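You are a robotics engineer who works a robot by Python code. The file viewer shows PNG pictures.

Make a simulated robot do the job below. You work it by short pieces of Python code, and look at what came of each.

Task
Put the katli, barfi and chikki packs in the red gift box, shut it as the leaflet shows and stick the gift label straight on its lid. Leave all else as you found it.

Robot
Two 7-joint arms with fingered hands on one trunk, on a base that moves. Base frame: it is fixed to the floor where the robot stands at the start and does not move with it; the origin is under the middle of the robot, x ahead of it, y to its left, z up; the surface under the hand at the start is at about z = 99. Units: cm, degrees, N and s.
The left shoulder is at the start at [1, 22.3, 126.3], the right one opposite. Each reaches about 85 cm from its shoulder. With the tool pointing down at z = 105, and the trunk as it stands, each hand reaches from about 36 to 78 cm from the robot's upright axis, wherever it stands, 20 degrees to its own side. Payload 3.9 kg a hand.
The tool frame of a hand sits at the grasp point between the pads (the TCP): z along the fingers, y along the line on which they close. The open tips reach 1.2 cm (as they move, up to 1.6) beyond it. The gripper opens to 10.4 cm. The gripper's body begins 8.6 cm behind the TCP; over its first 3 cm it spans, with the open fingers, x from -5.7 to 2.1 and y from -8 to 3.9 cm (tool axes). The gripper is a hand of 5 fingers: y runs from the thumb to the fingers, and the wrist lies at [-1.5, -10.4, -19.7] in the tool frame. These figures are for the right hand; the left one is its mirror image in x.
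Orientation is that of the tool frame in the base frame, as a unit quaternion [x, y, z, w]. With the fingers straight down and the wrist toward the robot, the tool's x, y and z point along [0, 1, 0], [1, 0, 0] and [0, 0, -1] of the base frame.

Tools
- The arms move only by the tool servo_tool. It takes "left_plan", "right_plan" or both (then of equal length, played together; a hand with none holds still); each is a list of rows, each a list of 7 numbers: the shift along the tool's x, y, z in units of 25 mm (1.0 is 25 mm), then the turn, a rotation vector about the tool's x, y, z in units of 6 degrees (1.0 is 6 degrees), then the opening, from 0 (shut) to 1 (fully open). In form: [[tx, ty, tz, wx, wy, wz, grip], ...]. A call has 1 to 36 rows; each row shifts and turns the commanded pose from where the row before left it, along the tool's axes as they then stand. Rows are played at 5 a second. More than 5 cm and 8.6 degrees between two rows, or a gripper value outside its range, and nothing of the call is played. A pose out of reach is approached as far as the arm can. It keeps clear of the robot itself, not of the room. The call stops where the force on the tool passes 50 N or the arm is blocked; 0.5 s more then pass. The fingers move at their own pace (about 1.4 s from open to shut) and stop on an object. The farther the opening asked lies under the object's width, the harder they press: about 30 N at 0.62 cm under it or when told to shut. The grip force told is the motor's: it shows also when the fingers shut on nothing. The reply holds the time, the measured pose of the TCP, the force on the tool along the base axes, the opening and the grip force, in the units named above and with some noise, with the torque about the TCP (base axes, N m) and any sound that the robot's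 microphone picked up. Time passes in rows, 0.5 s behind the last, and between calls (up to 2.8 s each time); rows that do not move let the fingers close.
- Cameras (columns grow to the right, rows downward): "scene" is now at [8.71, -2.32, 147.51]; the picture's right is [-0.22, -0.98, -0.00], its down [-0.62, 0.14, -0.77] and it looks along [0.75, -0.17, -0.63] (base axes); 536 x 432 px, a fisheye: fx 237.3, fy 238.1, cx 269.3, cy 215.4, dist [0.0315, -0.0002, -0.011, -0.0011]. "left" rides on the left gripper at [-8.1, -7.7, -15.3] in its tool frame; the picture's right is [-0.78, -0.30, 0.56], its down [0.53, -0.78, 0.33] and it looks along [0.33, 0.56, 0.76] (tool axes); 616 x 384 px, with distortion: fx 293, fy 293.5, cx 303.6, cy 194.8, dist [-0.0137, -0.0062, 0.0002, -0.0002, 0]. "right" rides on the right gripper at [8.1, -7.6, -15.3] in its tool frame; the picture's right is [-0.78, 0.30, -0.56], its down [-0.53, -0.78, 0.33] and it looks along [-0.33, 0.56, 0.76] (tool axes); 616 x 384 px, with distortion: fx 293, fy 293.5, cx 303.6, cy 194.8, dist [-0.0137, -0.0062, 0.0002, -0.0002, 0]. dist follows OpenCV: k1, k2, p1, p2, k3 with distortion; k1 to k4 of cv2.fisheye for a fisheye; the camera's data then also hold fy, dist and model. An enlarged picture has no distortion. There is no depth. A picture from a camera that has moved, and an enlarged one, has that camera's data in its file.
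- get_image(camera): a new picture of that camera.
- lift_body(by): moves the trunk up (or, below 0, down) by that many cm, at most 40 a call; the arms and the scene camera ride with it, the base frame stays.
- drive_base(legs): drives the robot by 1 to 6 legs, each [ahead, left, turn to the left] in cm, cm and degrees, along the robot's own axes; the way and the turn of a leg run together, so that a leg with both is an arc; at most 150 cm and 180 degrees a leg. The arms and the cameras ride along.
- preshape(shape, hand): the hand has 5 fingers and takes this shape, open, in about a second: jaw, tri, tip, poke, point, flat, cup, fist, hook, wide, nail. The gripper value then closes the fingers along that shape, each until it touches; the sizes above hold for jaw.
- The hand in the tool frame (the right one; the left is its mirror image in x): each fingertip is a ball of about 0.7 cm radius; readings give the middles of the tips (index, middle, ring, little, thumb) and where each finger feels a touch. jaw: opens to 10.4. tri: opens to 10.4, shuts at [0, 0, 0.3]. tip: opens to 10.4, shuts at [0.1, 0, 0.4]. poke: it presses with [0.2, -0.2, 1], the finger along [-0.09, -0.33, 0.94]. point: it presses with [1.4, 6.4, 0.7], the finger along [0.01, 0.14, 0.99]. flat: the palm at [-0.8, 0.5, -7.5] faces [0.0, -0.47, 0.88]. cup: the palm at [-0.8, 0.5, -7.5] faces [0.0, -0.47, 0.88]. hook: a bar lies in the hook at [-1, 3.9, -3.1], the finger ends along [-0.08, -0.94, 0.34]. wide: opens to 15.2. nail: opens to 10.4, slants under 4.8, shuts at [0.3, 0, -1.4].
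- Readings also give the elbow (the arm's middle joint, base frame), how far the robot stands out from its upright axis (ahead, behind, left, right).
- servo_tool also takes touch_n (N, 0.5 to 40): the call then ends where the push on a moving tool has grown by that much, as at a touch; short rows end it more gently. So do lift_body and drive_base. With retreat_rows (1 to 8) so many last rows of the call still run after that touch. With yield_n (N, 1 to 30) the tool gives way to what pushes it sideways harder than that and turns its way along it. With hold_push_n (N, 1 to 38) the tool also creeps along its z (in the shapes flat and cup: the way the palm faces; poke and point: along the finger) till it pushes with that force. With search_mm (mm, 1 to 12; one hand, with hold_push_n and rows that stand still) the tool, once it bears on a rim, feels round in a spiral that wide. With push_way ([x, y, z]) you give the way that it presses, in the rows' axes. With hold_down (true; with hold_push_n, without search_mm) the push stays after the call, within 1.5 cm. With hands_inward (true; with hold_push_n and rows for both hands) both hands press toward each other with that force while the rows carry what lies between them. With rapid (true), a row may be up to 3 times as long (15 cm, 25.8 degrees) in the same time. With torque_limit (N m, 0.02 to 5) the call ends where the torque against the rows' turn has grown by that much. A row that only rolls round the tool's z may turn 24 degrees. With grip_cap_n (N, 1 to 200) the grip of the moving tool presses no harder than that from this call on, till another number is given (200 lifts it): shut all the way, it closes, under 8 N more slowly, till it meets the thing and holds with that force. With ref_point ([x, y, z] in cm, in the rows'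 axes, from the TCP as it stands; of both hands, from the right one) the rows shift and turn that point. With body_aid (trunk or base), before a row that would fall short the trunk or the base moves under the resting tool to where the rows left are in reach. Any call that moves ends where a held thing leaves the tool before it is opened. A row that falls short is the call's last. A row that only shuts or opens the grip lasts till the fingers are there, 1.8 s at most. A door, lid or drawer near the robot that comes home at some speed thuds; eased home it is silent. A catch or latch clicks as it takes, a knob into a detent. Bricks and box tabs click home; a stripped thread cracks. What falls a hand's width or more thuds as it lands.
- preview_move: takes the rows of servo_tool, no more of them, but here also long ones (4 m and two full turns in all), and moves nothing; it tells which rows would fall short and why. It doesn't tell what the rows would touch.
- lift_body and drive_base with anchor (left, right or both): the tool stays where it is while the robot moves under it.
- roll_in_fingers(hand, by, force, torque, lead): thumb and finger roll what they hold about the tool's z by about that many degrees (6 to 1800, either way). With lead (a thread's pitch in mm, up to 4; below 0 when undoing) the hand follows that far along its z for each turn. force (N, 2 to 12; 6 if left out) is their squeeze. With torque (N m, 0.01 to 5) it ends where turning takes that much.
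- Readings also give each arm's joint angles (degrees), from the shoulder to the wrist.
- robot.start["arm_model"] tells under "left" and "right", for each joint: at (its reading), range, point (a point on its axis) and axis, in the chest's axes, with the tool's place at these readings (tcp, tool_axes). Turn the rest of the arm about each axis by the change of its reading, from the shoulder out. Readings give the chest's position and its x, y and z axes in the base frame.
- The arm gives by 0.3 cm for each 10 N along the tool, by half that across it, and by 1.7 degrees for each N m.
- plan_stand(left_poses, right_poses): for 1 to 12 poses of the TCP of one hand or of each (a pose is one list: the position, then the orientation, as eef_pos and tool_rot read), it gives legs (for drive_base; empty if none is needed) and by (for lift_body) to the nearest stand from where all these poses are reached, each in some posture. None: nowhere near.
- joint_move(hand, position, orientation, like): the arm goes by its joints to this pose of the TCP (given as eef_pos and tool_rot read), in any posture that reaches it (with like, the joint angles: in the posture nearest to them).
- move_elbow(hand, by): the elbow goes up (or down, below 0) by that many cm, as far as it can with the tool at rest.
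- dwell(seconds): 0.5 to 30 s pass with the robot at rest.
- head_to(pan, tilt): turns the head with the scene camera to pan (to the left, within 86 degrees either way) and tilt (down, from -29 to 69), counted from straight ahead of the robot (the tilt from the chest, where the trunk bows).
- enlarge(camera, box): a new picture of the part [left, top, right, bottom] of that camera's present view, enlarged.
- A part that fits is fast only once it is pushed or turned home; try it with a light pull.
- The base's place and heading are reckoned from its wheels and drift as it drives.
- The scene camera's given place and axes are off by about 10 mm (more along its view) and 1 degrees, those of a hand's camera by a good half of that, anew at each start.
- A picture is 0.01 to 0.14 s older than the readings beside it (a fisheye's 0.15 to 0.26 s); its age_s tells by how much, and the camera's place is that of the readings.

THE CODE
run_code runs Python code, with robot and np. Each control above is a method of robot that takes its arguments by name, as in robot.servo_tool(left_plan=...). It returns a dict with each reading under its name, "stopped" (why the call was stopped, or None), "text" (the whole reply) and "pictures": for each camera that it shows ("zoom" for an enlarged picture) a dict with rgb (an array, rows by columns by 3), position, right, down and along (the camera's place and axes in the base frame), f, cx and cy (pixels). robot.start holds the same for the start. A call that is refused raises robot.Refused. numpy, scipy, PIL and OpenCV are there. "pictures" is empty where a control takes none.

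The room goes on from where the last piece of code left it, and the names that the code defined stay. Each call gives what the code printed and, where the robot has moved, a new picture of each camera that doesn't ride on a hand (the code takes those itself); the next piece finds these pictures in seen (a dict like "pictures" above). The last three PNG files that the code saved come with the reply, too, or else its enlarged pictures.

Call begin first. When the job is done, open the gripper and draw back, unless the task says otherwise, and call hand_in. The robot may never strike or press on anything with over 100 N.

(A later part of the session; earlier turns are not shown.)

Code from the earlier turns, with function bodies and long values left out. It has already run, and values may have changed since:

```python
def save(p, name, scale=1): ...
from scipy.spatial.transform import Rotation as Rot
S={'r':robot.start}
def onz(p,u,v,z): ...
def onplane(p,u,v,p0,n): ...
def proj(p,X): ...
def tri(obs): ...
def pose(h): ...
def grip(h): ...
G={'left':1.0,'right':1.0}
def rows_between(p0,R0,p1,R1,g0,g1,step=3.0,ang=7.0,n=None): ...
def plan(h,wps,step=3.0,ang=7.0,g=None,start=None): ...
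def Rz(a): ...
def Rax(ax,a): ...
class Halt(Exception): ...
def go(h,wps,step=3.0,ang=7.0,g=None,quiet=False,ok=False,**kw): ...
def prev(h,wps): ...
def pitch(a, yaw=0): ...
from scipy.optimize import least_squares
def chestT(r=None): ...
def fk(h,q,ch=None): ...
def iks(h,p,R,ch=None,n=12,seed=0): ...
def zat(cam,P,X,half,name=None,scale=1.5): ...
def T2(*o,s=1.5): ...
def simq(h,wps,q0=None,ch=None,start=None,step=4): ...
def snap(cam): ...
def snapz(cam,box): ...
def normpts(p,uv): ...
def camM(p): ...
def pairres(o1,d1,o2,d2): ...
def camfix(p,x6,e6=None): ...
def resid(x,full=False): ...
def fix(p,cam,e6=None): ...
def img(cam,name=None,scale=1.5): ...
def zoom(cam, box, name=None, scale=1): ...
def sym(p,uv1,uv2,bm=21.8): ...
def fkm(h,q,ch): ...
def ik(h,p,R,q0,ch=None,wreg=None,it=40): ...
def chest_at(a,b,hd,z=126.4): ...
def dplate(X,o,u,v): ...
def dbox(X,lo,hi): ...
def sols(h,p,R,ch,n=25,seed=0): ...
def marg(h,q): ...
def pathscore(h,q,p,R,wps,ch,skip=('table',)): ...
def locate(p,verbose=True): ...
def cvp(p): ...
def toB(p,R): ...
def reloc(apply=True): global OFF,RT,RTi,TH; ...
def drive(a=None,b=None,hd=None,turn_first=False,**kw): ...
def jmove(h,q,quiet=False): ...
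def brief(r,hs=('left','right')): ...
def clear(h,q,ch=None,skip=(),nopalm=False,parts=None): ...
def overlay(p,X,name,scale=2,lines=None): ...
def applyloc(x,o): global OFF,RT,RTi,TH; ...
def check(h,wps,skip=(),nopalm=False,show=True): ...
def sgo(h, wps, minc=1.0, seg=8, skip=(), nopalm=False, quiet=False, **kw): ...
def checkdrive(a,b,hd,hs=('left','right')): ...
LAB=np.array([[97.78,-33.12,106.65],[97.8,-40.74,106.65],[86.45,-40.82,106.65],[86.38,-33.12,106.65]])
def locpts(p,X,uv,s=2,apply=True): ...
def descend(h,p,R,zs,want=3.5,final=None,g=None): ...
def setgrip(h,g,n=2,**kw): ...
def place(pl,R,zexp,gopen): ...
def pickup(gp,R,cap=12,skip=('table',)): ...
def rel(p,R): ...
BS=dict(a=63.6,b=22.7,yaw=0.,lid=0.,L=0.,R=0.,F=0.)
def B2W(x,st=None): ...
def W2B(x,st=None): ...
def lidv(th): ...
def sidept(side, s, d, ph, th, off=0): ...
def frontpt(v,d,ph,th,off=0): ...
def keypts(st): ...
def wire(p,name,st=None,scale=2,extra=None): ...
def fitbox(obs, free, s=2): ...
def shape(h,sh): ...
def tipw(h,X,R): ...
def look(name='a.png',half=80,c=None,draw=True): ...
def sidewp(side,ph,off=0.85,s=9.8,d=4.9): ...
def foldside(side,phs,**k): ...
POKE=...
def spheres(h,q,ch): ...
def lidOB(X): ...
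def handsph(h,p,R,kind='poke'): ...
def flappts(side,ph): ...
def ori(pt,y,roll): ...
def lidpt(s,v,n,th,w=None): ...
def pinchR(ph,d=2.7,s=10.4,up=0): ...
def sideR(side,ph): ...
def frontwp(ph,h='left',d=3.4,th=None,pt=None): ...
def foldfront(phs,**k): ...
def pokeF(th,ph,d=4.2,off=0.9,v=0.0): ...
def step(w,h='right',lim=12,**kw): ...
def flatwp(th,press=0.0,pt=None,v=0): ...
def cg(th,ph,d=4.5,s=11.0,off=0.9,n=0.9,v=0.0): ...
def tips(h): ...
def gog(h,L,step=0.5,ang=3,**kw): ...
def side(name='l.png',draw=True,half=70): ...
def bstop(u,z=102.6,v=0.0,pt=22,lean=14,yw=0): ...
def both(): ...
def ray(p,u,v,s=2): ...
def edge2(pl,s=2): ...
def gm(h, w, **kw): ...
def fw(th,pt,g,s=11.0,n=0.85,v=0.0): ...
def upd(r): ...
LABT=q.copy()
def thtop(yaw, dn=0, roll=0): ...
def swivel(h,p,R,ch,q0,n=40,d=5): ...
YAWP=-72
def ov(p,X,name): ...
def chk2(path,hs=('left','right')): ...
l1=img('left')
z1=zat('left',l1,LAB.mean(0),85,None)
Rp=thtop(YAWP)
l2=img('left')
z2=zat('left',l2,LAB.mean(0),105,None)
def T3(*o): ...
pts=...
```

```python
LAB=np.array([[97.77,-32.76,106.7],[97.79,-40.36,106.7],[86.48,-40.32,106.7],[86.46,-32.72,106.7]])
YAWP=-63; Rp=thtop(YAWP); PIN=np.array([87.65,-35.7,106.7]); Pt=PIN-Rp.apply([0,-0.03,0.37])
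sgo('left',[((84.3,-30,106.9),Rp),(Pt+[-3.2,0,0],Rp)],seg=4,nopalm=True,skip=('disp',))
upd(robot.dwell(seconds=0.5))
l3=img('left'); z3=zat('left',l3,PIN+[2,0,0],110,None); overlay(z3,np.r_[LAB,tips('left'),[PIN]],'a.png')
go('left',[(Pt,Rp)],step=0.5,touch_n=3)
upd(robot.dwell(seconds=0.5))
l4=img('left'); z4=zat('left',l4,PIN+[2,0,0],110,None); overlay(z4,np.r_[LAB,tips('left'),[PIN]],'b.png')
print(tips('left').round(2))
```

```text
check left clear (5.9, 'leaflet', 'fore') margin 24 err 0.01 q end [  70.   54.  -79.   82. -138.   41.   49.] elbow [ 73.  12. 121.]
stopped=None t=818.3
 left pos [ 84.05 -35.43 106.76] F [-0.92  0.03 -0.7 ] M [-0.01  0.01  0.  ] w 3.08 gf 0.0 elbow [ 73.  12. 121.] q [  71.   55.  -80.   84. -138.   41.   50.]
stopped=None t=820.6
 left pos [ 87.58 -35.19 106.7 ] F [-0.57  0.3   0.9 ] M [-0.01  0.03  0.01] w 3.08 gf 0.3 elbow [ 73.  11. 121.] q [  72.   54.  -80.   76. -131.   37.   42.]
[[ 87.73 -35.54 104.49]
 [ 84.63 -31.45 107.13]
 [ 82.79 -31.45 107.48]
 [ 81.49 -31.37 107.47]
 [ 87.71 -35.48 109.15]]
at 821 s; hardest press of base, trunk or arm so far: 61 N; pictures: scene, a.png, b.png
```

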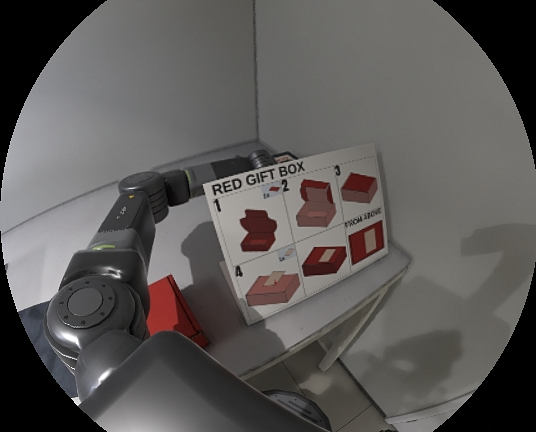

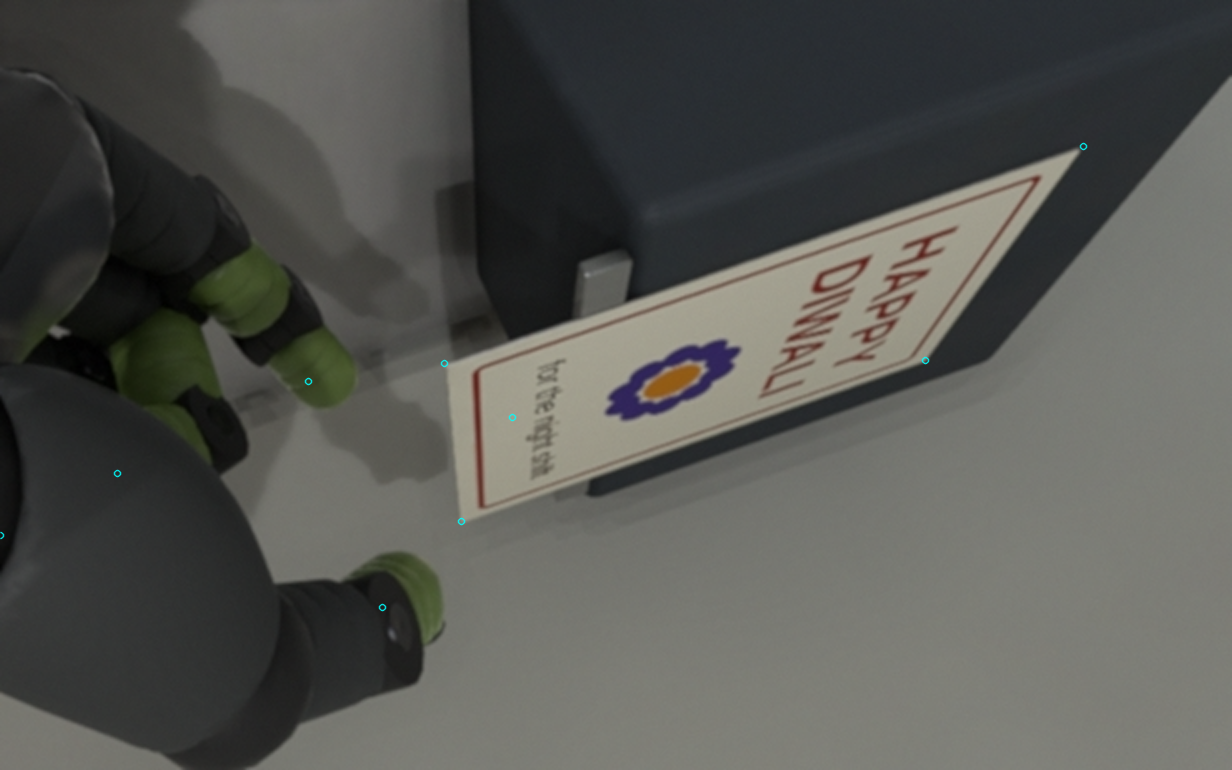

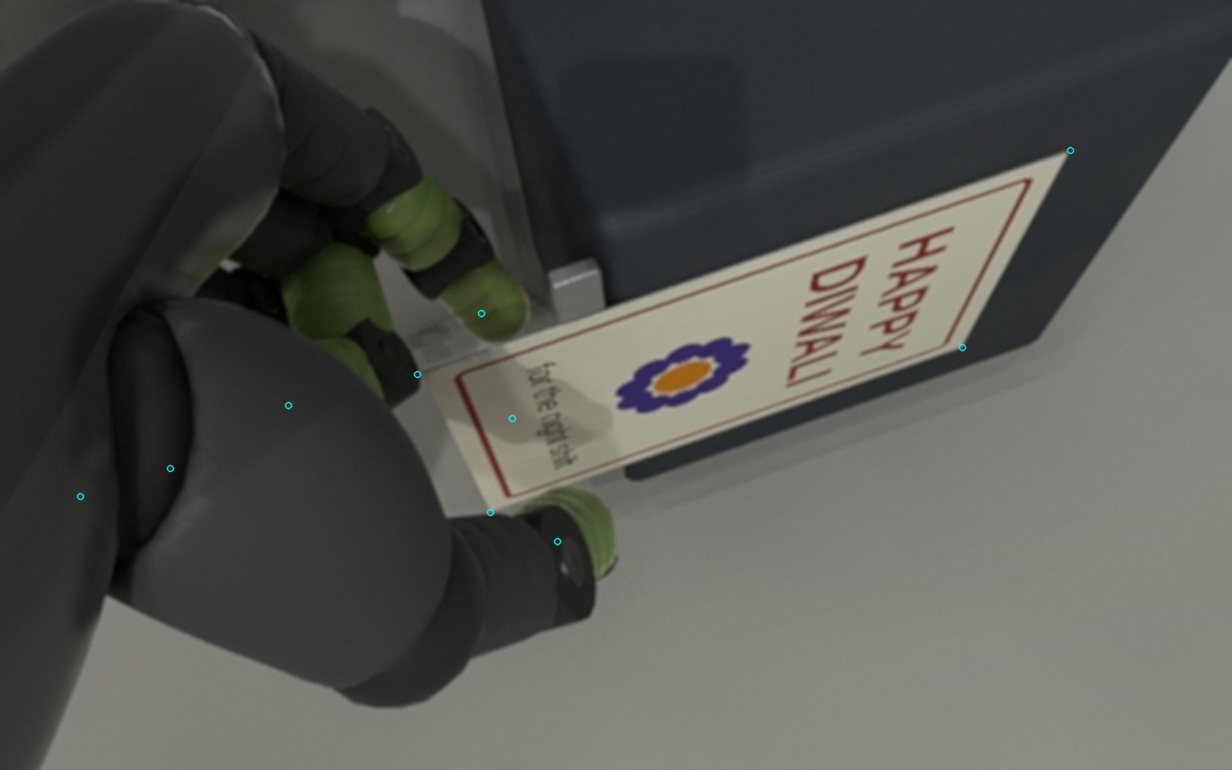

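```python
p,R=pose('left')
go('left',[(p+[-0.05,0.2,-0.05],R)],step=0.5,quiet=True)
rows=[[0,0,0,0,0,0,g] for g in (0.24,0.18,0.12,0.06,0.0,0.0,0.0,0.0)]
r=upd(robot.servo_tool(left_plan=rows,grip_cap_n=16)); G['left']=0.0; brief(r,('left',)); print(r['left_fingertips'])
upd(robot.dwell(seconds=0.5))
l4=img('left'); z4=zat('left',l4,PIN+[2,0,0],110,None); overlay(z4,np.r_[LAB,[PIN]],'b.png')
```

```text
stopped=None t=824.7
 left pos [ 87.73 -35.09 106.67] F [-0.17  0.37  0.5 ] M [-0.01  0.01 -0.01] w 0.49 gf 15.7 elbow [ 74.  11. 121.] q [  72.   55.  -80.   77. -132.   37.   42.]
  > left_mean force: [0.08, 0.01, -0.09]
  > left_touch: [[-0.17, 0.12, 0.19], -, -, -, [-0.1, 0.04, 0.22]]
  > right_mean force: [-0.08, -0.05, 0.07]
[[-0.23, 0.4, 0.26], [0.86, -0.35, -5.59], [2.46, -0.69, -6.31], [3.69, -0.59, -6.83], [0.04, -0.45, 0.11]]
at 825 s; hardest press of base, trunk or arm so far: 61 N; pictures: scene, b.png
```

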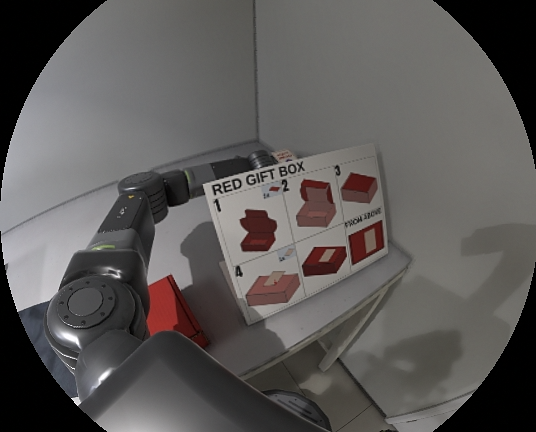

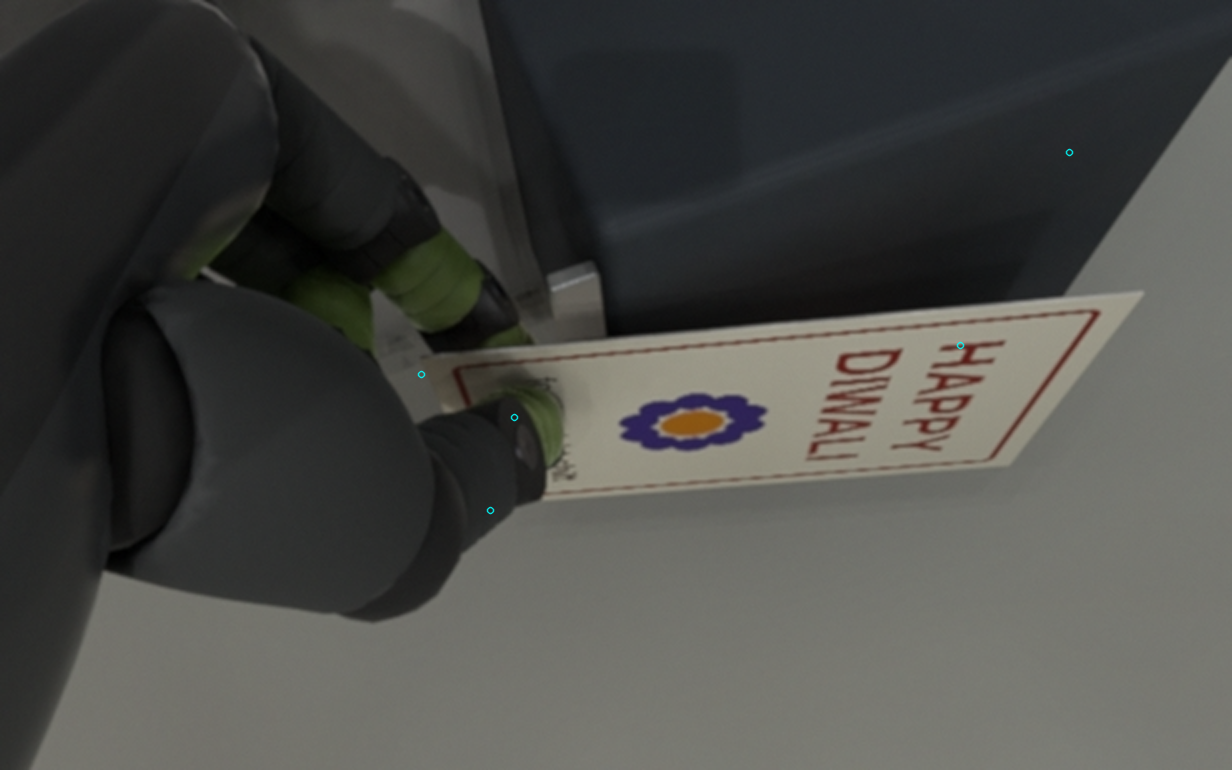

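```python
p,R=pose('left')
go('left',[(p+[-0.5,0.5,3],R)],step=0.6)
sgo('left',[(p+[0,8,10],R)],seg=4,nopalm=True,skip=('disp',),step=1.5)
upd(robot.dwell(seconds=0.7)); print(S['r']['left_fingertips'],S['r'].get('left_touch'))
l5=img('left','l.png',2); pL,RL=pose('left'); z5=zat('left',l5,pL+[5,-1,1],110,'a.png',2)
```

```text
stopped=None t=826.8
 left pos [ 87.01 -34.65 109.65] F [-0.1  -0.02  0.2 ] M [-0.03 -0.03  0.  ] w 0.37 gf 15.9 elbow [ 74.  12. 122.] q [  74.   56.  -79.   81. -130.   41.   41.]
  > left_touch: [[-0.06, 0.03, 0.22], -, -, -, [-0.17, -0.08, 0.21]]
check left clear (6.5, 'leaflet', 'fore') margin 35 err 0.0 q end [  79.   70.  -76.   95. -122.   47.   37.] elbow [ 75.  20. 125.]
stopped=None t=830.3
 left pos [ 87.71 -27.   116.58] F [-0.58 -0.72 -0.2 ] M [ 0.02 -0.07  0.02] w 0.37 gf 15.7 elbow [ 75.  20. 125.] q [  80.   70.  -77.   95. -122.   47.   37.]
  > left_touch: [[-0.1, 0.0, 0.17], -, -, -, [-0.11, -0.04, 0.2]]
[[-0.23, 0.4, 0.26], [0.78, -0.33, -5.77], [2.47, -0.4, -6.56], [3.69, -0.52, -7.03], [0.04, -0.45, 0.11]] [[-0.08, 0.05, 0.16], None, None, None, [-0.15, -0.04, 0.24]]
at 831 s; hardest press of base, trunk or arm so far: 61 N; pictures: scene, l.png, a.png
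```

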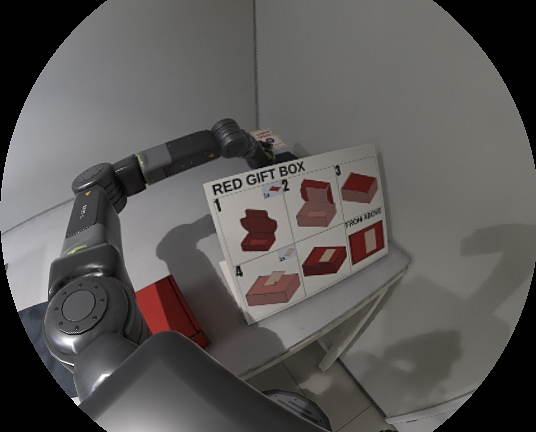

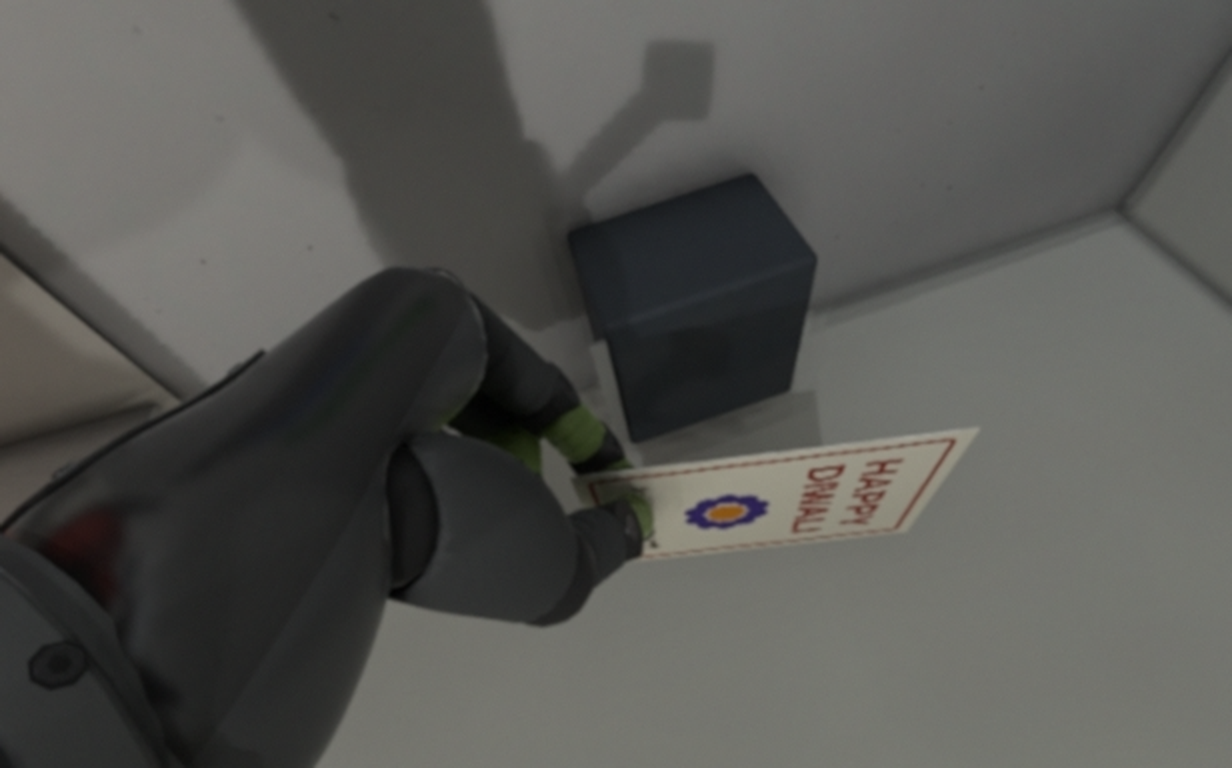

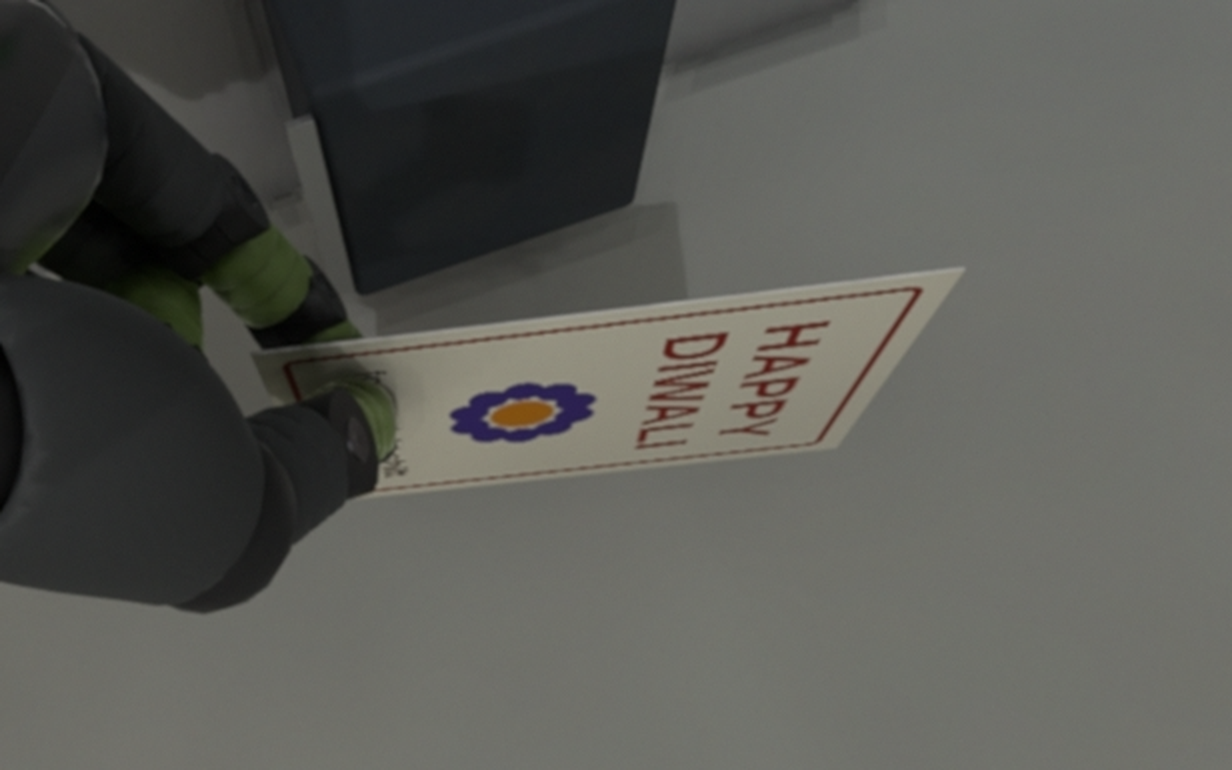

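```python
c0=LAB.mean(0)
def lab2(p,u,v):
    X=onz(p,(u+0.5)/2-0.5,(v+0.5)/2-0.5,106.7)-c0; return [round(X[0],2),round(X[1],2),0]
for k,uv in {'FL':(364,391),'FR':(447,534),'BL':(820,187),'BR':(827,372),'fl':(390,396),'fr':(459,520),'bl':(799,212),'br':(808,368),'flower':(571,399)}.items(): print(k,lab2(z1,*uv))
LM={'FL':[-5.65,3.8,0],'FR':[-5.65,-3.8,0],'BL':[5.65,3.8,0],'BR':[5.65,-3.8,0],'fl':[-5.13,3.28,0],'fr':[-5.13,-3.28,0],'bl':[5.13,3.28,0],'br':[5.13,-3.28,0],'flower':[-1.2,0,0]}
def fitlab(obs,c,R,pin=None):
    def res(x):
        RR=Rot.from_rotvec(x[3:])*R; out=[(proj(p,c+x[:3]+RR.apply(LM[k]))[0]-((np.array(uv)+0.5)/2-0.5))/p['f']*np.linalg.norm(c-p['position']) for p,d in obs for k,uv in d.items()]
        out=np.concatenate(out)
        if pin is not None: out=np.r_[out,0.3*(RR.inv().apply(pin-c-x[:3])[2]+0.05)]
        return out
    so=least_squares(res,np.zeros(6)); RR=Rot.from_rotvec(so.x[3:])*R
    print('label',(c+so.x[:3]).round(2),'ypr',RR.as_euler('ZYX',degrees=True).round(1),'err',np.abs(so.fun).round(2))
    return c+so.x[:3],RR
pin=pL+RL.apply([-0.1,0,0.2])
cL,RLb=fitlab([(z5,{'FL':(251,355),'BL':(964,269),'BR':(836,448),'fl':(286,365),'bl':(920,289),'br':(820,440),'flower':(523,414)})],pL+[4.5,-1,1],Rz(0),pin)
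LT=(RL.inv().apply(cL-pL),RL.inv()*RLb); print('pinch in label',RLb.inv().apply(pin-cL))
```

```text
FL [np.float64(-5.64), np.float64(3.81), 0]
FR [np.float64(-5.62), np.float64(-3.71), 0]
BL [np.float64(5.63), np.float64(3.83), 0]
BR [np.float64(5.66), np.float64(-3.85), 0]
fl [np.float64(-5.17), np.float64(3.23), 0]
fr [np.float64(-5.14), np.float64(-3.27), 0]
bl [np.float64(5.11), np.float64(3.3), 0]
br [np.float64(5.13), np.float64(-3.25), 0]
flower [np.float64(-1.16), np.float64(0.01), 0]
label [ 92.18 -28.73 117.61] ypr [  0.6 -13.6  -1.8] err [0.   0.01 0.03 0.01 0.04 0.02 0.03 0.   0.01 0.   0.02 0.02 0.07 0.01 0.03]
pinch in label [-4.4   1.63  0.03]
at 831 s; hardest press of base, trunk or arm so far: 61 N; pictures: none, as the robot has not moved
```

```python
ZL=106.65
def labpose(slope,gap=0.0,du=0,dv=0,dyaw=0,roll=0):
    Rl=Rz(BS['yaw']+dyaw)*Rax([0,1,0],slope)*Rax([1,0,0],roll)
    far=B2W([-1.9+du,-1.99+dv,ZL+0.1+gap]); c=far-Rl.apply([5.65,0,0])
    R=Rl*LT[1].inv(); return c-R.apply(LT[0]),R
p,R=labpose(24); print(p,W2B(p),R.as_matrix().round(2))
HP=np.array([[-0.8,3.0,-3.5],[-1.0,2.6,-7.5],[1.2,3,-4],[3,3,-5],[4.5,2.5,-6],[-8.1,-7.7,-15.3],[1.5,-10.4,-19.7]])
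for sl in (18,24,30):
    p,R=labpose(sl); print(sl,W2B(p+R.apply(HP)).round(1).tolist())
p,R=labpose(24)
Rr=pitch(22,BS['yaw']+70); pr=tipw('right',B2W([-3,-2,107.9]),Rr)[0]
qn=np.array(S['r']['left_joint angles'])
for st_ in [(5,24,0),(10,24,0),(5,30,-15),(0,30,-20),(10,30,-10),(5,20,-20),(0,20,-10)]:
    ch=chest_at(*st_,z=127.4)
    q,e=ik('left',p,R,qn,ch,it=80); so=sols('right',pr,Rr,ch,n=10)
    so=sorted([(clear('right',x,ch,skip=('lid','boxwalls'),nopalm=True),round(marg('right',x)),np.round(x)) for c,x in so],key=lambda x:-min(x[0][0],x[1]/3))
    print(st_,'L',q.round(),round(e,1),round(marg('left',q)),fkm('left',q,ch)[2][3].round(),clear('left',q,ch,skip=('lid','boxwalls'),nopalm=True),'R',so[:1])
```

```text
[ 51.88  22.05 110.98] [-11.21  -0.23 110.98] [[-0.66 -0.61  0.45]
 [-0.53 -0.04 -0.85]
 [ 0.53 -0.79 -0.3 ]]
18 [[-13.9, 3.3, 108.0], [-15.0, 7.0, 109.3], [-15.6, 2.9, 109.0], [-17.3, 3.0, 110.1], [-18.6, 3.2, 111.5], [-7.1, 16.9, 116.8], [-14.6, 16.4, 124.6]]
24 [[-13.7, 3.3, 109.2], [-14.7, 7.0, 110.6], [-15.3, 2.9, 110.4], [-16.9, 3.0, 111.7], [-18.0, 3.2, 113.2], [-6.0, 16.9, 117.3], [-12.7, 16.4, 125.8]]
30 [[-13.3, 3.3, 110.4], [-14.2, 7.0, 111.9], [-14.8, 2.9, 111.8], [-16.3, 3.0, 113.2], [-17.2, 3.2, 114.8], [-4.9, 16.9, 117.6], [-10.6, 16.4, 126.9]]
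(5, 24, 0) L [ 78.  36. -77. 101. -75.  58.  17.] 0.0 43 [ 33.  64. 122.] (14.7, 'table', 'hand') R [((-0.5, 'leaflet', 'wrist'), 4, array([ 113.,   21., -143.,   76., -151.,  -37., -105.]))]
(10, 24, 0) L [ 78.  40. -78. 112. -80.  56.  25.] 0.0 32 [ 37.  66. 122.] (14.7, 'table', 'hand') R [((-0.3, 'leaflet', 'wrist'), 2, array([ 118.,   26., -145.,   91., -146.,  -30., -113.]))]
(5, 30, -15) L [ 78.  47. -77. 111. -85.  53.  33.] 0.0 33 [ 40.  67. 123.] (13.1, 'mw', 'upper') R [((-0.6, 'leaflet', 'wrist'), 3, array([ 106.,    5., -144.,   53., -152.,  -55., -103.]))]
(0, 30, -20) L [ 78.  51. -77. 104. -80.  54.  26.] 0.0 40 [ 37.  66. 123.] (14.7, 'table', 'hand') R []
(10, 30, -10) L [ 77.  42. -78. 117. -90.  53.  40.] 0.0 27 [ 43.  68. 122.] (10.5, 'mw', 'upper') R [((-0.4, 'leaflet', 'wrist'), 3, array([ 114.,   19., -144.,   79., -151.,  -42., -109.]))]
(5, 20, -20) L [ 76.  72. -77. 120. -73.  52.  19.] 0.0 24 [ 35.  66. 125.] (14.7, 'table', 'hand') R [((-0.8, 'leaflet', 'wrist'), 2, array([ 104.,  -13., -145.,   44., -146.,  -53.,  -98.]))]
(0, 20, -10) L [ 78.  52. -76. 100. -69.  59.   9.] 0.0 44 [ 30.  62. 123.] (14.7, 'table', 'hand') R [((-0.9, 'leaflet', 'wrist'), 3, array([  99.,   -6., -144.,   35., -151.,  -55.,  -93.]))]
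at 831 s; hardest press of base, trunk or arm so far: 61 N; pictures: none, as the robot has not moved
```

```python
print(POKE)
S['force_poke']='right'
pl,Rl_=labpose(21); Rlab=Rl_*LT[1]; clab=pl+Rl_.apply(LT[0])
def labclear(p,R):
    d=[]
    for x,r in POKE[2:]:
        X=Rlab.inv().apply(p+R.apply(x)-clab); dd=np.linalg.norm([max(abs(X[0])-5.65,0),max(abs(X[1])-3.8,0),X[2]])-r
        d.append(min(dd,(p+R.apply(x))[2]-r-ZL))
    return np.round(d,1)
for st_ in [(8,24,0),(10,30,10)]:
  ch=chest_at(*st_,z=127.4)
  for yw in (35,45,55):
    for pt in (0,10,20):
        Rr=pitch(pt,BS['yaw']+yw); X=clab+Rlab.apply([4.6,0,0.8]); pr=tipw('right',X,Rr)[0]
        q,e=ik('right',pr,Rr,[90,25,-85,110,55,-85,40],ch,it=80)
        print(st_,yw,pt,q.round(),round(e,1),round(marg('right',q)),fkm('right',q,ch)[2][3].round(),clear('right',q,ch,skip=('lid','boxwalls','table')),labclear(pr,Rr))
S['force_poke']=None
```

```text
[((0.1, 0, 0.3), 0.75), ((0.3, 0.9, -2.2), 0.9), ((0.5, 1.8, -4.5), 1.0), ((0.7, 2.7, -7.2), 1.2), ((-1.1, 3, -3.2), 1), ((-2.8, 2.8, -3.6), 1), ((-4.3, 2.4, -4.5), 1), ((-1.1, 2.7, -7.8), 1.3), ((-2.8, 2.6, -7.8), 1.3), ((-4.4, 2.2, -8), 1.3), ((-3.7, -0.9, -6), 1), ((0.7, -0.3, -4), 0.8), ((0.7, -2.4, -2.9), 1), ((0.5, -4, -5.5), 1.2), ((0.3, -3.8, -8), 1.8), ((-1.7, 0.3, -9.8), 3.4)]
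(8, 24, 0) 35 0 [ 82.  30. -78.  94.  70. -64.  23.] 0.0 50 [ 38. -13. 124.] (9.3, 'leaflet', 'fore') [4.7 7.3 3.8 4.2 5.1 8.1 8.1 8.3 6.2 3.8 2.  3.8 5.6 7.3]
(8, 24, 0) 35 10 [ 78.  35. -78. 101.  62. -54.  28.] 0.0 43 [ 36. -16. 122.] (8.8, 'leaflet', 'wrist') [4.6 7.1 4.2 4.6 5.4 7.9 8.2 8.5 5.6 3.4 1.3 2.7 4.4 6.6]
(8, 24, 0) 35 20 [ 74.  40. -78. 107.  51. -44.  34.] 0.0 37 [ 34. -18. 121.] (8.2, 'leaflet', 'wrist') [4.4 6.8 4.4 4.8 5.5 7.5 7.8 8.1 5.  2.9 0.6 1.5 3.  5.7]
(8, 24, 0) 45 0 [ 82.  30. -78.  90.  78. -61.   8.] 0.0 53 [ 38. -13. 124.] (7.8, 'leaflet', 'wrist') [4.6 7.1 3.8 4.2 5.1 8.1 8.1 8.3 6.4 3.8 2.  3.9 5.7 7.4]
(8, 24, 0) 45 10 [ 79.  36. -77.  97.  74. -50.  10.] 0.0 47 [ 36. -16. 123.] (6.3, 'leaflet', 'wrist') [4.6 7.1 4.2 4.6 5.4 8.  8.3 8.5 5.9 3.4 1.4 2.9 4.6 6.8]
(8, 24, 0) 45 20 [ 75.  41. -78. 102.  69. -38.  12.] 0.0 42 [ 34. -18. 121.] (5.1, 'leaflet', 'wrist') [4.4 6.8 4.4 4.8 5.5 7.6 8.  8.3 5.3 3.  0.7 1.8 3.4 5.9]
(8, 24, 0) 55 0 [ 82.  29. -77.  86.  87. -61.  -7.] 0.0 52 [ 38. -13. 124.] (6.2, 'leaflet', 'wrist') [4.6 7.  3.8 4.2 5.1 8.  8.1 8.3 6.6 3.8 2.2 4.1 5.9 7.5]
(8, 24, 0) 55 10 [ 79.  35. -77.  91.  88. -50.  -9.] 0.0 53 [ 36. -15. 122.] (4.0, 'leaflet', 'wrist') [4.6 7.  4.2 4.6 5.4 8.  8.4 8.5 6.1 3.5 1.6 3.1 4.9 6.9]
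(8, 24, 0) 55 20 [ 75.  40. -77.  95.  90. -38. -13.] 0.0 49 [ 35. -18. 121.] (2.1, 'leaflet', 'wrist') [4.4 6.8 4.4 4.8 5.5 7.7 8.1 8.4 5.6 3.1 0.9 2.2 3.9 6.1]
(10, 30, 10) 35 0 [ 80.  55. -77. 111.  71. -63.  26.] 0.0 33 [ 39. -14. 125.] (9.1, 'leaflet', 'fore') [4.7 7.3 3.8 4.2 5.1 8.1 8.1 8.3 6.2 3.8 2.  3.8 5.6 7.3]
(10, 30, 10) 35 10 [ 77.  61. -77. 117.  63. -51.  30.] 0.0 27 [ 37. -16. 124.] (8.9, 'leaflet', 'wrist') [4.6 7.1 4.2 4.6 5.4 7.9 8.2 8.5 5.6 3.4 1.3 2.7 4.4 6.6]
(10, 30, 10) 35 20 [ 72.  66. -78. 121.  51. -39.  38.] 0.0 23 [ 34. -18. 123.] (8.3, 'leaflet', 'wrist') [4.4 6.8 4.4 4.8 5.5 7.5 7.8 8.1 5.  2.9 0.6 1.5 3.  5.7]
(10, 30, 10) 45 0 [ 81.  55. -77. 107.  80. -60.  11.] 0.0 37 [ 39. -14. 125.] (7.8, 'leaflet', 'fore') [4.6 7.1 3.8 4.2 5.1 8.1 8.1 8.3 6.4 3.8 2.  3.9 5.7 7.4]
(10, 30, 10) 45 10 [ 77.  61. -77. 112.  77. -47.  11.] 0.0 32 [ 36. -16. 124.] (6.3, 'leaflet', 'wrist') [4.6 7.1 4.2 4.6 5.4 8.  8.3 8.5 5.9 3.4 1.4 2.9 4.6 6.8]
(10, 30, 10) 45 20 [ 74.  67. -79. 116.  72. -33.  13.] 0.0 28 [ 34. -18. 124.] (5.1, 'leaflet', 'wrist') [4.4 6.8 4.4 4.8 5.5 7.6 8.  8.3 5.3 3.  0.7 1.8 3.4 5.9]
(10, 30, 10) 55 0 [ 81.  55. -77. 103.  89. -60.  -5.] 0.0 41 [ 39. -13. 125.] (6.3, 'leaflet', 'wrist') [4.6 7.  3.8 4.2 5.1 8.  8.1 8.3 6.6 3.8 2.2 4.1 5.9 7.5]
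(10, 30, 10) 55 10 [ 77.  61. -77. 107.  91. -47.  -8.] 0.0 37 [ 37. -16. 124.] (4.0, 'leaflet', 'wrist') [4.6 7.  4.2 4.6 5.4 8.  8.4 8.5 6.1 3.5 1.6 3.1 4.9 6.9]
(10, 30, 10) 55 20 [ 74.  66. -79. 110.  96. -33. -15.] 0.0 34 [ 34. -18. 124.] (2.1, 'leaflet', 'wrist') [4.4 6.8 4.4 4.8 5.5 7.7 8.1 8.4 5.6 3.1 0.9 2.2 3.9 6.1]
at 831 s; hardest press of base, trunk or arm so far: 61 N; pictures: none, as the robot has not moved
```

```python
_sph1=spheres
HOLD=[True]
def spheres(h,q,ch):
    sp=_sph1(h,q,ch)
    if h=='left' and HOLD[0]:
        t,R,P,axs=fkm(h,q,ch)
        for k in ('FL','FR','BL','BR'): sp.append(('label',t+R@(LT[0]+LT[1].apply(LM[k])),0.3))
    return sp
chk2([(21,30,-65),(21,30,-45),(4,22,-45),(4,22,-22)])
drive(21,30,-65)
reloc()
chk2([(21,30,-45),(4,22,-45),(4,22,-22)])
```

```text
[ 21.  30. -65.] [(6.1, 'leaflet', 'wrist'), (23.2, 'wall', 'palm')]
[ 21.  30. -45.] [(9.5, 'leaflet', 'wrist'), (25.9, 'table', 'cam')]
[  4.  22. -45.] [(7.9, 'lid', 'palm'), (25.9, 'table', 'cam')]
[  4.  22. -22.] [(7.9, 'lid', 'palm'), (27.4, 'wall', 'palm')]
drive None [ 21.34  30.18 -64.93]
locate: n 677 inl 476 med 0.23 dx,dy,dhead,dz [ 0.07 -0.51 -0.11 -0.04]
base [ 21.43  29.67 -65.05]
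[ 21.  30. -45.] [(9.6, 'leaflet', 'wrist'), (26.0, 'table', 'cam')]
[  4.  22. -45.] [(7.9, 'lid', 'palm'), (26.0, 'table', 'cam')]
[  4.  22. -22.] [(7.9, 'lid', 'palm'), (27.4, 'wall', 'palm')]
at 835 s; hardest press of base, trunk or arm so far: 61 N; pictures: scene, 1044_zoom.png
```

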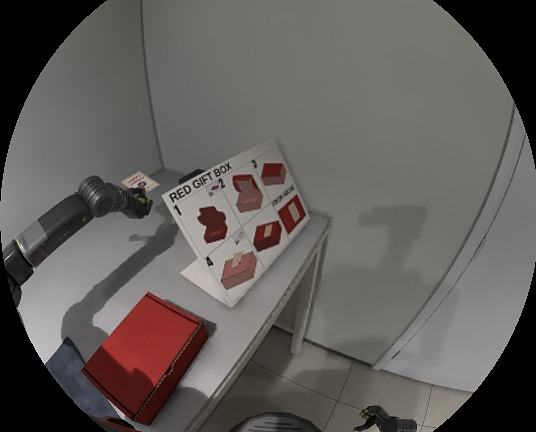

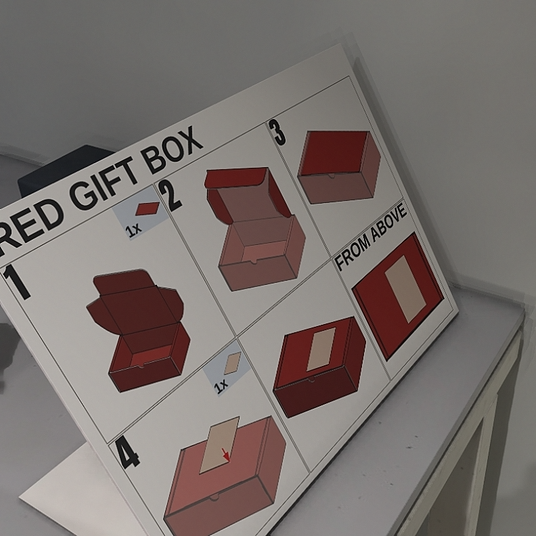

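```python
drive(hd=-45)
drive(4,23,-45)
upd(robot.head_to(pan=25,tilt=38))
print(S['r'].get('left_touch'))
chF=chest_at(8,24,0,z=127.4)
Rr=pitch(10,6.7+45)
qR2,e=ik('right',np.array([44,4,124.]),pitch(10,30),[95,50,-77,125,74,-75,45],chF,it=80); print(qR2.round(),e)
q0=np.array(S['r']['right_joint angles']); print(min(clear('right',q0+(qR2-q0)*s,chestT()) for s in np.linspace(0,1,15)), clear('right',qR2,chF))
t,R_,P_,_=fkm('right',qR2,chestT()); print(t.round(),P_.round(),pose('right')[0])
```

```text
drive None [ 21.22  29.43 -45.45]
drive None [  3.48  23.06 -45.15]
[[-0.03, -0.05, 0.16], None, None, None, [-0.12, 0.0, 0.21]]
[100.  73. -67. 134.  89. -72.  35.] 0.0038058580172763033
(7.6, 'table', 'tip') (11.0, 'wall', 'upper')
[ 15. -16. 124.] [[ -7.  12. 127.]
 [-12.   7. 127.]
 [-16.  -2. 128.]
 [-26. -23. 130.]
 [-17. -21. 134.]
 [  1. -14. 141.]
 [  5. -15. 138.]] [-4.4  -8.02 56.74]
at 840 s; hardest press of base, trunk or arm so far: 61 N; pictures: scene
```

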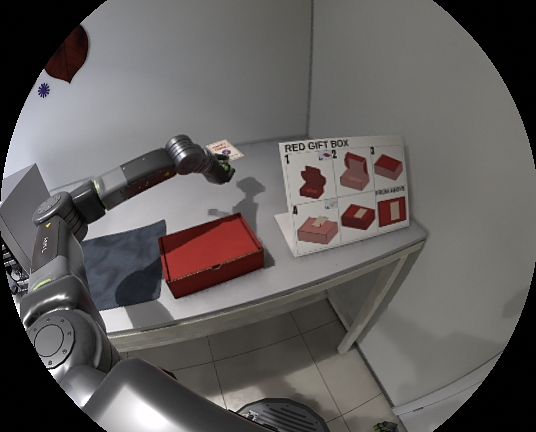

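```python
jmove('right',qR2)
shape('right','poke')
chk2([(4,24,-22)])
drive(hd=-22)
upd(robot.head_to(pan=12,tilt=38))
reloc()
p,R=pose('left'); print(p)
pl,Rl_=labpose(8)
wp=[(np.array([58,27,119.]),Rz(-15)*Rl_)]
check('left',wp)
```

```text
stopped=None t=845.6
 right pos [ 14.66 -16.31 123.78] F [0.53 0.41 1.4 ] M [ 0.03 -0.    0.03] w 5.35 gf 0.0 elbow [-25. -23. 130.] q [ 97.  72. -63. 134.  89. -73.  36.]
  > left_touch: [[-0.09, -0.05, 0.17], -, -, -, [-0.13, -0.05, 0.27]]
[  4.  24. -22.] [(7.6, 'lid', 'palm'), (10.4, 'wall', 'upper')]
drive None [  3.51  22.87 -22.05]
locate: n 749 inl 613 med 0.15 dx,dy,dhead,dz [ 0.69  0.1   1.16 -0.07]
base [  4.1   22.85 -20.89]
[ 77.53  42.08 116.4 ]
check left clear (7.8, 'boxwalls', 'palm') margin 40 err 0.0 q end [ 82.  70. -70. 103. -63.  66. -11.] elbow [ 36.  67. 126.]
at 853 s; hardest press of base, trunk or arm so far: 61 N; pictures: scene, 1059_zoom.png
```

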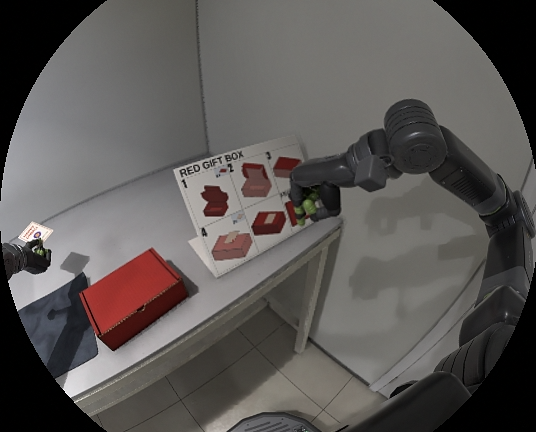

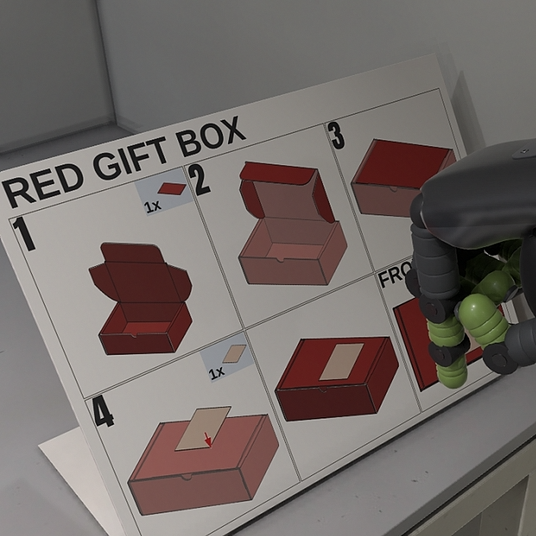

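```python
sgo('left',wp,step=2.0,ang=5)
chk2([(9,24,-21),(9,24,0)])
drive(9,24,0)
upd(robot.head_to(pan=-8,tilt=42))
reloc()
pl,Rl_=labpose(21,gap=4)
sgo('left',[(pl+[0,0,2],Rl_)],step=2.0,ang=5,skip=('lid','boxwalls'))
upd(robot.dwell(seconds=0.7))
def labX():
    p,R=pose('left'); return np.array([p+R.apply(LT[0]+LT[1].apply(LM[k])) for k in ('FL','FR','BR','BL')])
def tgtX(): return B2W(np.c_[LABT,[ZL]*4])
s=img('scene'); z=zat('scene',s,B2W([-7.5,0,108]),68,None); wire(z,'a.png',extra=np.r_[labX(),tgtX()])
l=img('left'); wire(l,'l.png',extra=np.r_[labX(),tgtX()])
```

```text
check left clear (7.8, 'boxwalls', 'palm') margin 40 err 0.0 q end [ 82.  70. -70. 103. -64.  66. -11.] elbow [ 36.  67. 126.]
stopped=None t=858.4
 left pos [ 58.02  27.18 118.89] F [-0.    0.51  1.2 ] M [-0.    0.02  0.02] w 0.37 gf 16.0 elbow [ 36.  67. 126.] q [ 80.  70. -68. 104. -64.  67. -11.]
  > left_touch: [[-0.04, 0.0, 0.16], -, -, -, [-0.18, -0.02, 0.2]]
[  9.  24. -21.] [(9.4, 'lid', 'palm'), (9.1, 'wall', 'upper')]
[ 9. 24.  0.] [(9.4, 'lid', 'palm'), (9.7, 'wall', 'upper')]
drive None [ 9.39 24.34 -0.79]
locate: n 81 inl 20 med 24.09 dx,dy,dhead,dz [-0.35  0.07  0.58  0.09]
base [ 9.39 24.34 -0.79]
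check left clear (13.5, 'table', 'label') margin 31 err 0.0 q end [ 84.  40. -76. 112. -78.  59.  28.] elbow [ 37.  66. 125.]
stopped=None t=870.0
 left pos [ 51.65  21.9  116.55] F [ 1.  -0.4  0.1] M [ 0.   -0.02  0.01] w 0.39 gf 15.9 elbow [ 37.  66. 125.] q [ 84.  40. -76. 113. -78.  59.  28.]
  > left_touch: [[-0.15, -0.08, 0.26], -, -, -, [-0.15, -0.01, 0.25]]
at 871 s; hardest press of base, trunk or arm so far: 61 N; pictures: scene, a.png, l.png
```

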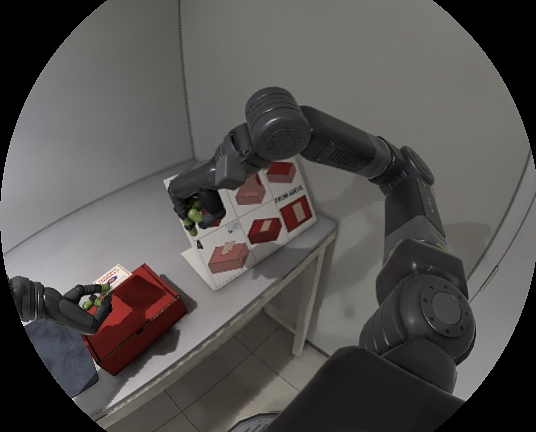

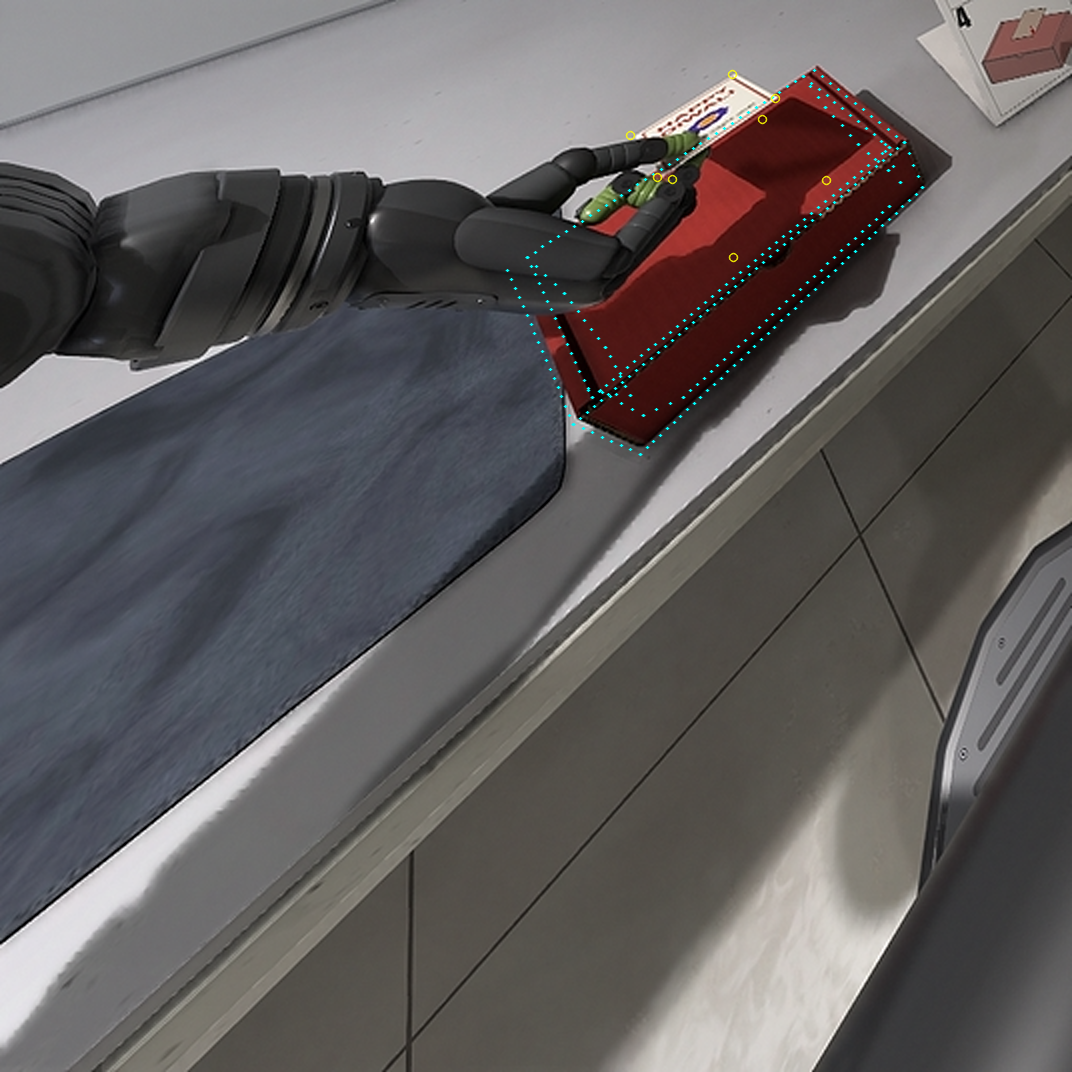

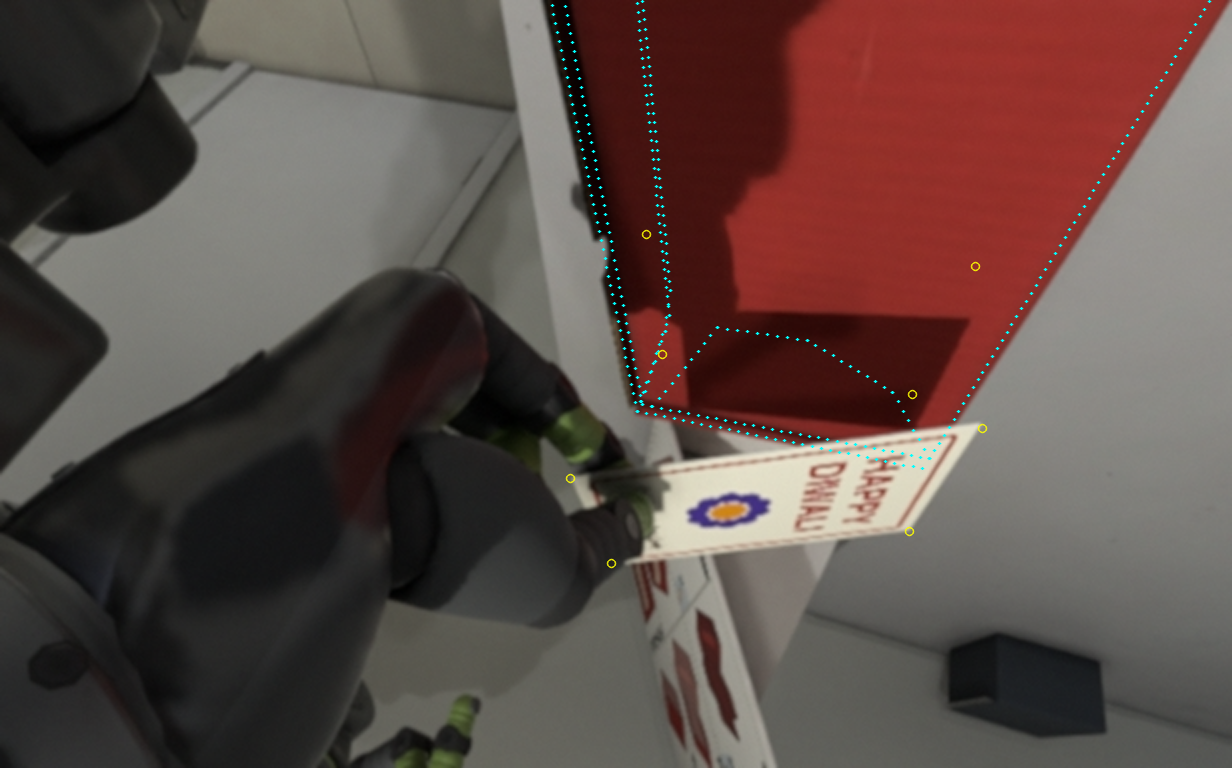

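```python
upd(robot.head_to(pan=-3,tilt=45)); 
Rr=pitch(10,BS['yaw']+45)
sgo('right',[(B2W([-6,-12,120]),Rr)],step=2.5)
upd(robot.dwell(seconds=0.7))
s=img('scene'); z=zat('scene',s,B2W([-7.5,0,106]),68,None); wire(z,'a.png',extra=labX())
r_=img('right'); wire(r_,'r.png',extra=labX())
l=img('left'); zl=zat('left',l,B2W([-7,-3,110]),130,None); wire(zl,'l.png',extra=labX())
```

```text
check right clear (5.7, 'leaflet', 'hand') margin 14 err 0.0 q end [ 88.  50. -69. 102.  93. -62.   1.] elbow [ 32. -22. 128.]
stopped=None t=875.6
 right pos [ 58.39  10.99 120.04] F [-0.78 -0.16  0.1 ] M [-0.01 -0.    0.02] w 0.01 gf 0.1 elbow [ 32. -22. 128.] q [ 87.  50. -68. 103.  92. -63.   1.]
  > left_touch: [[-0.1, 0.08, 0.16], -, -, -, [-0.18, -0.05, 0.2]]
at 876 s; hardest press of base, trunk or arm so far: 61 N; pictures: scene, a.png, r.png, l.png
```

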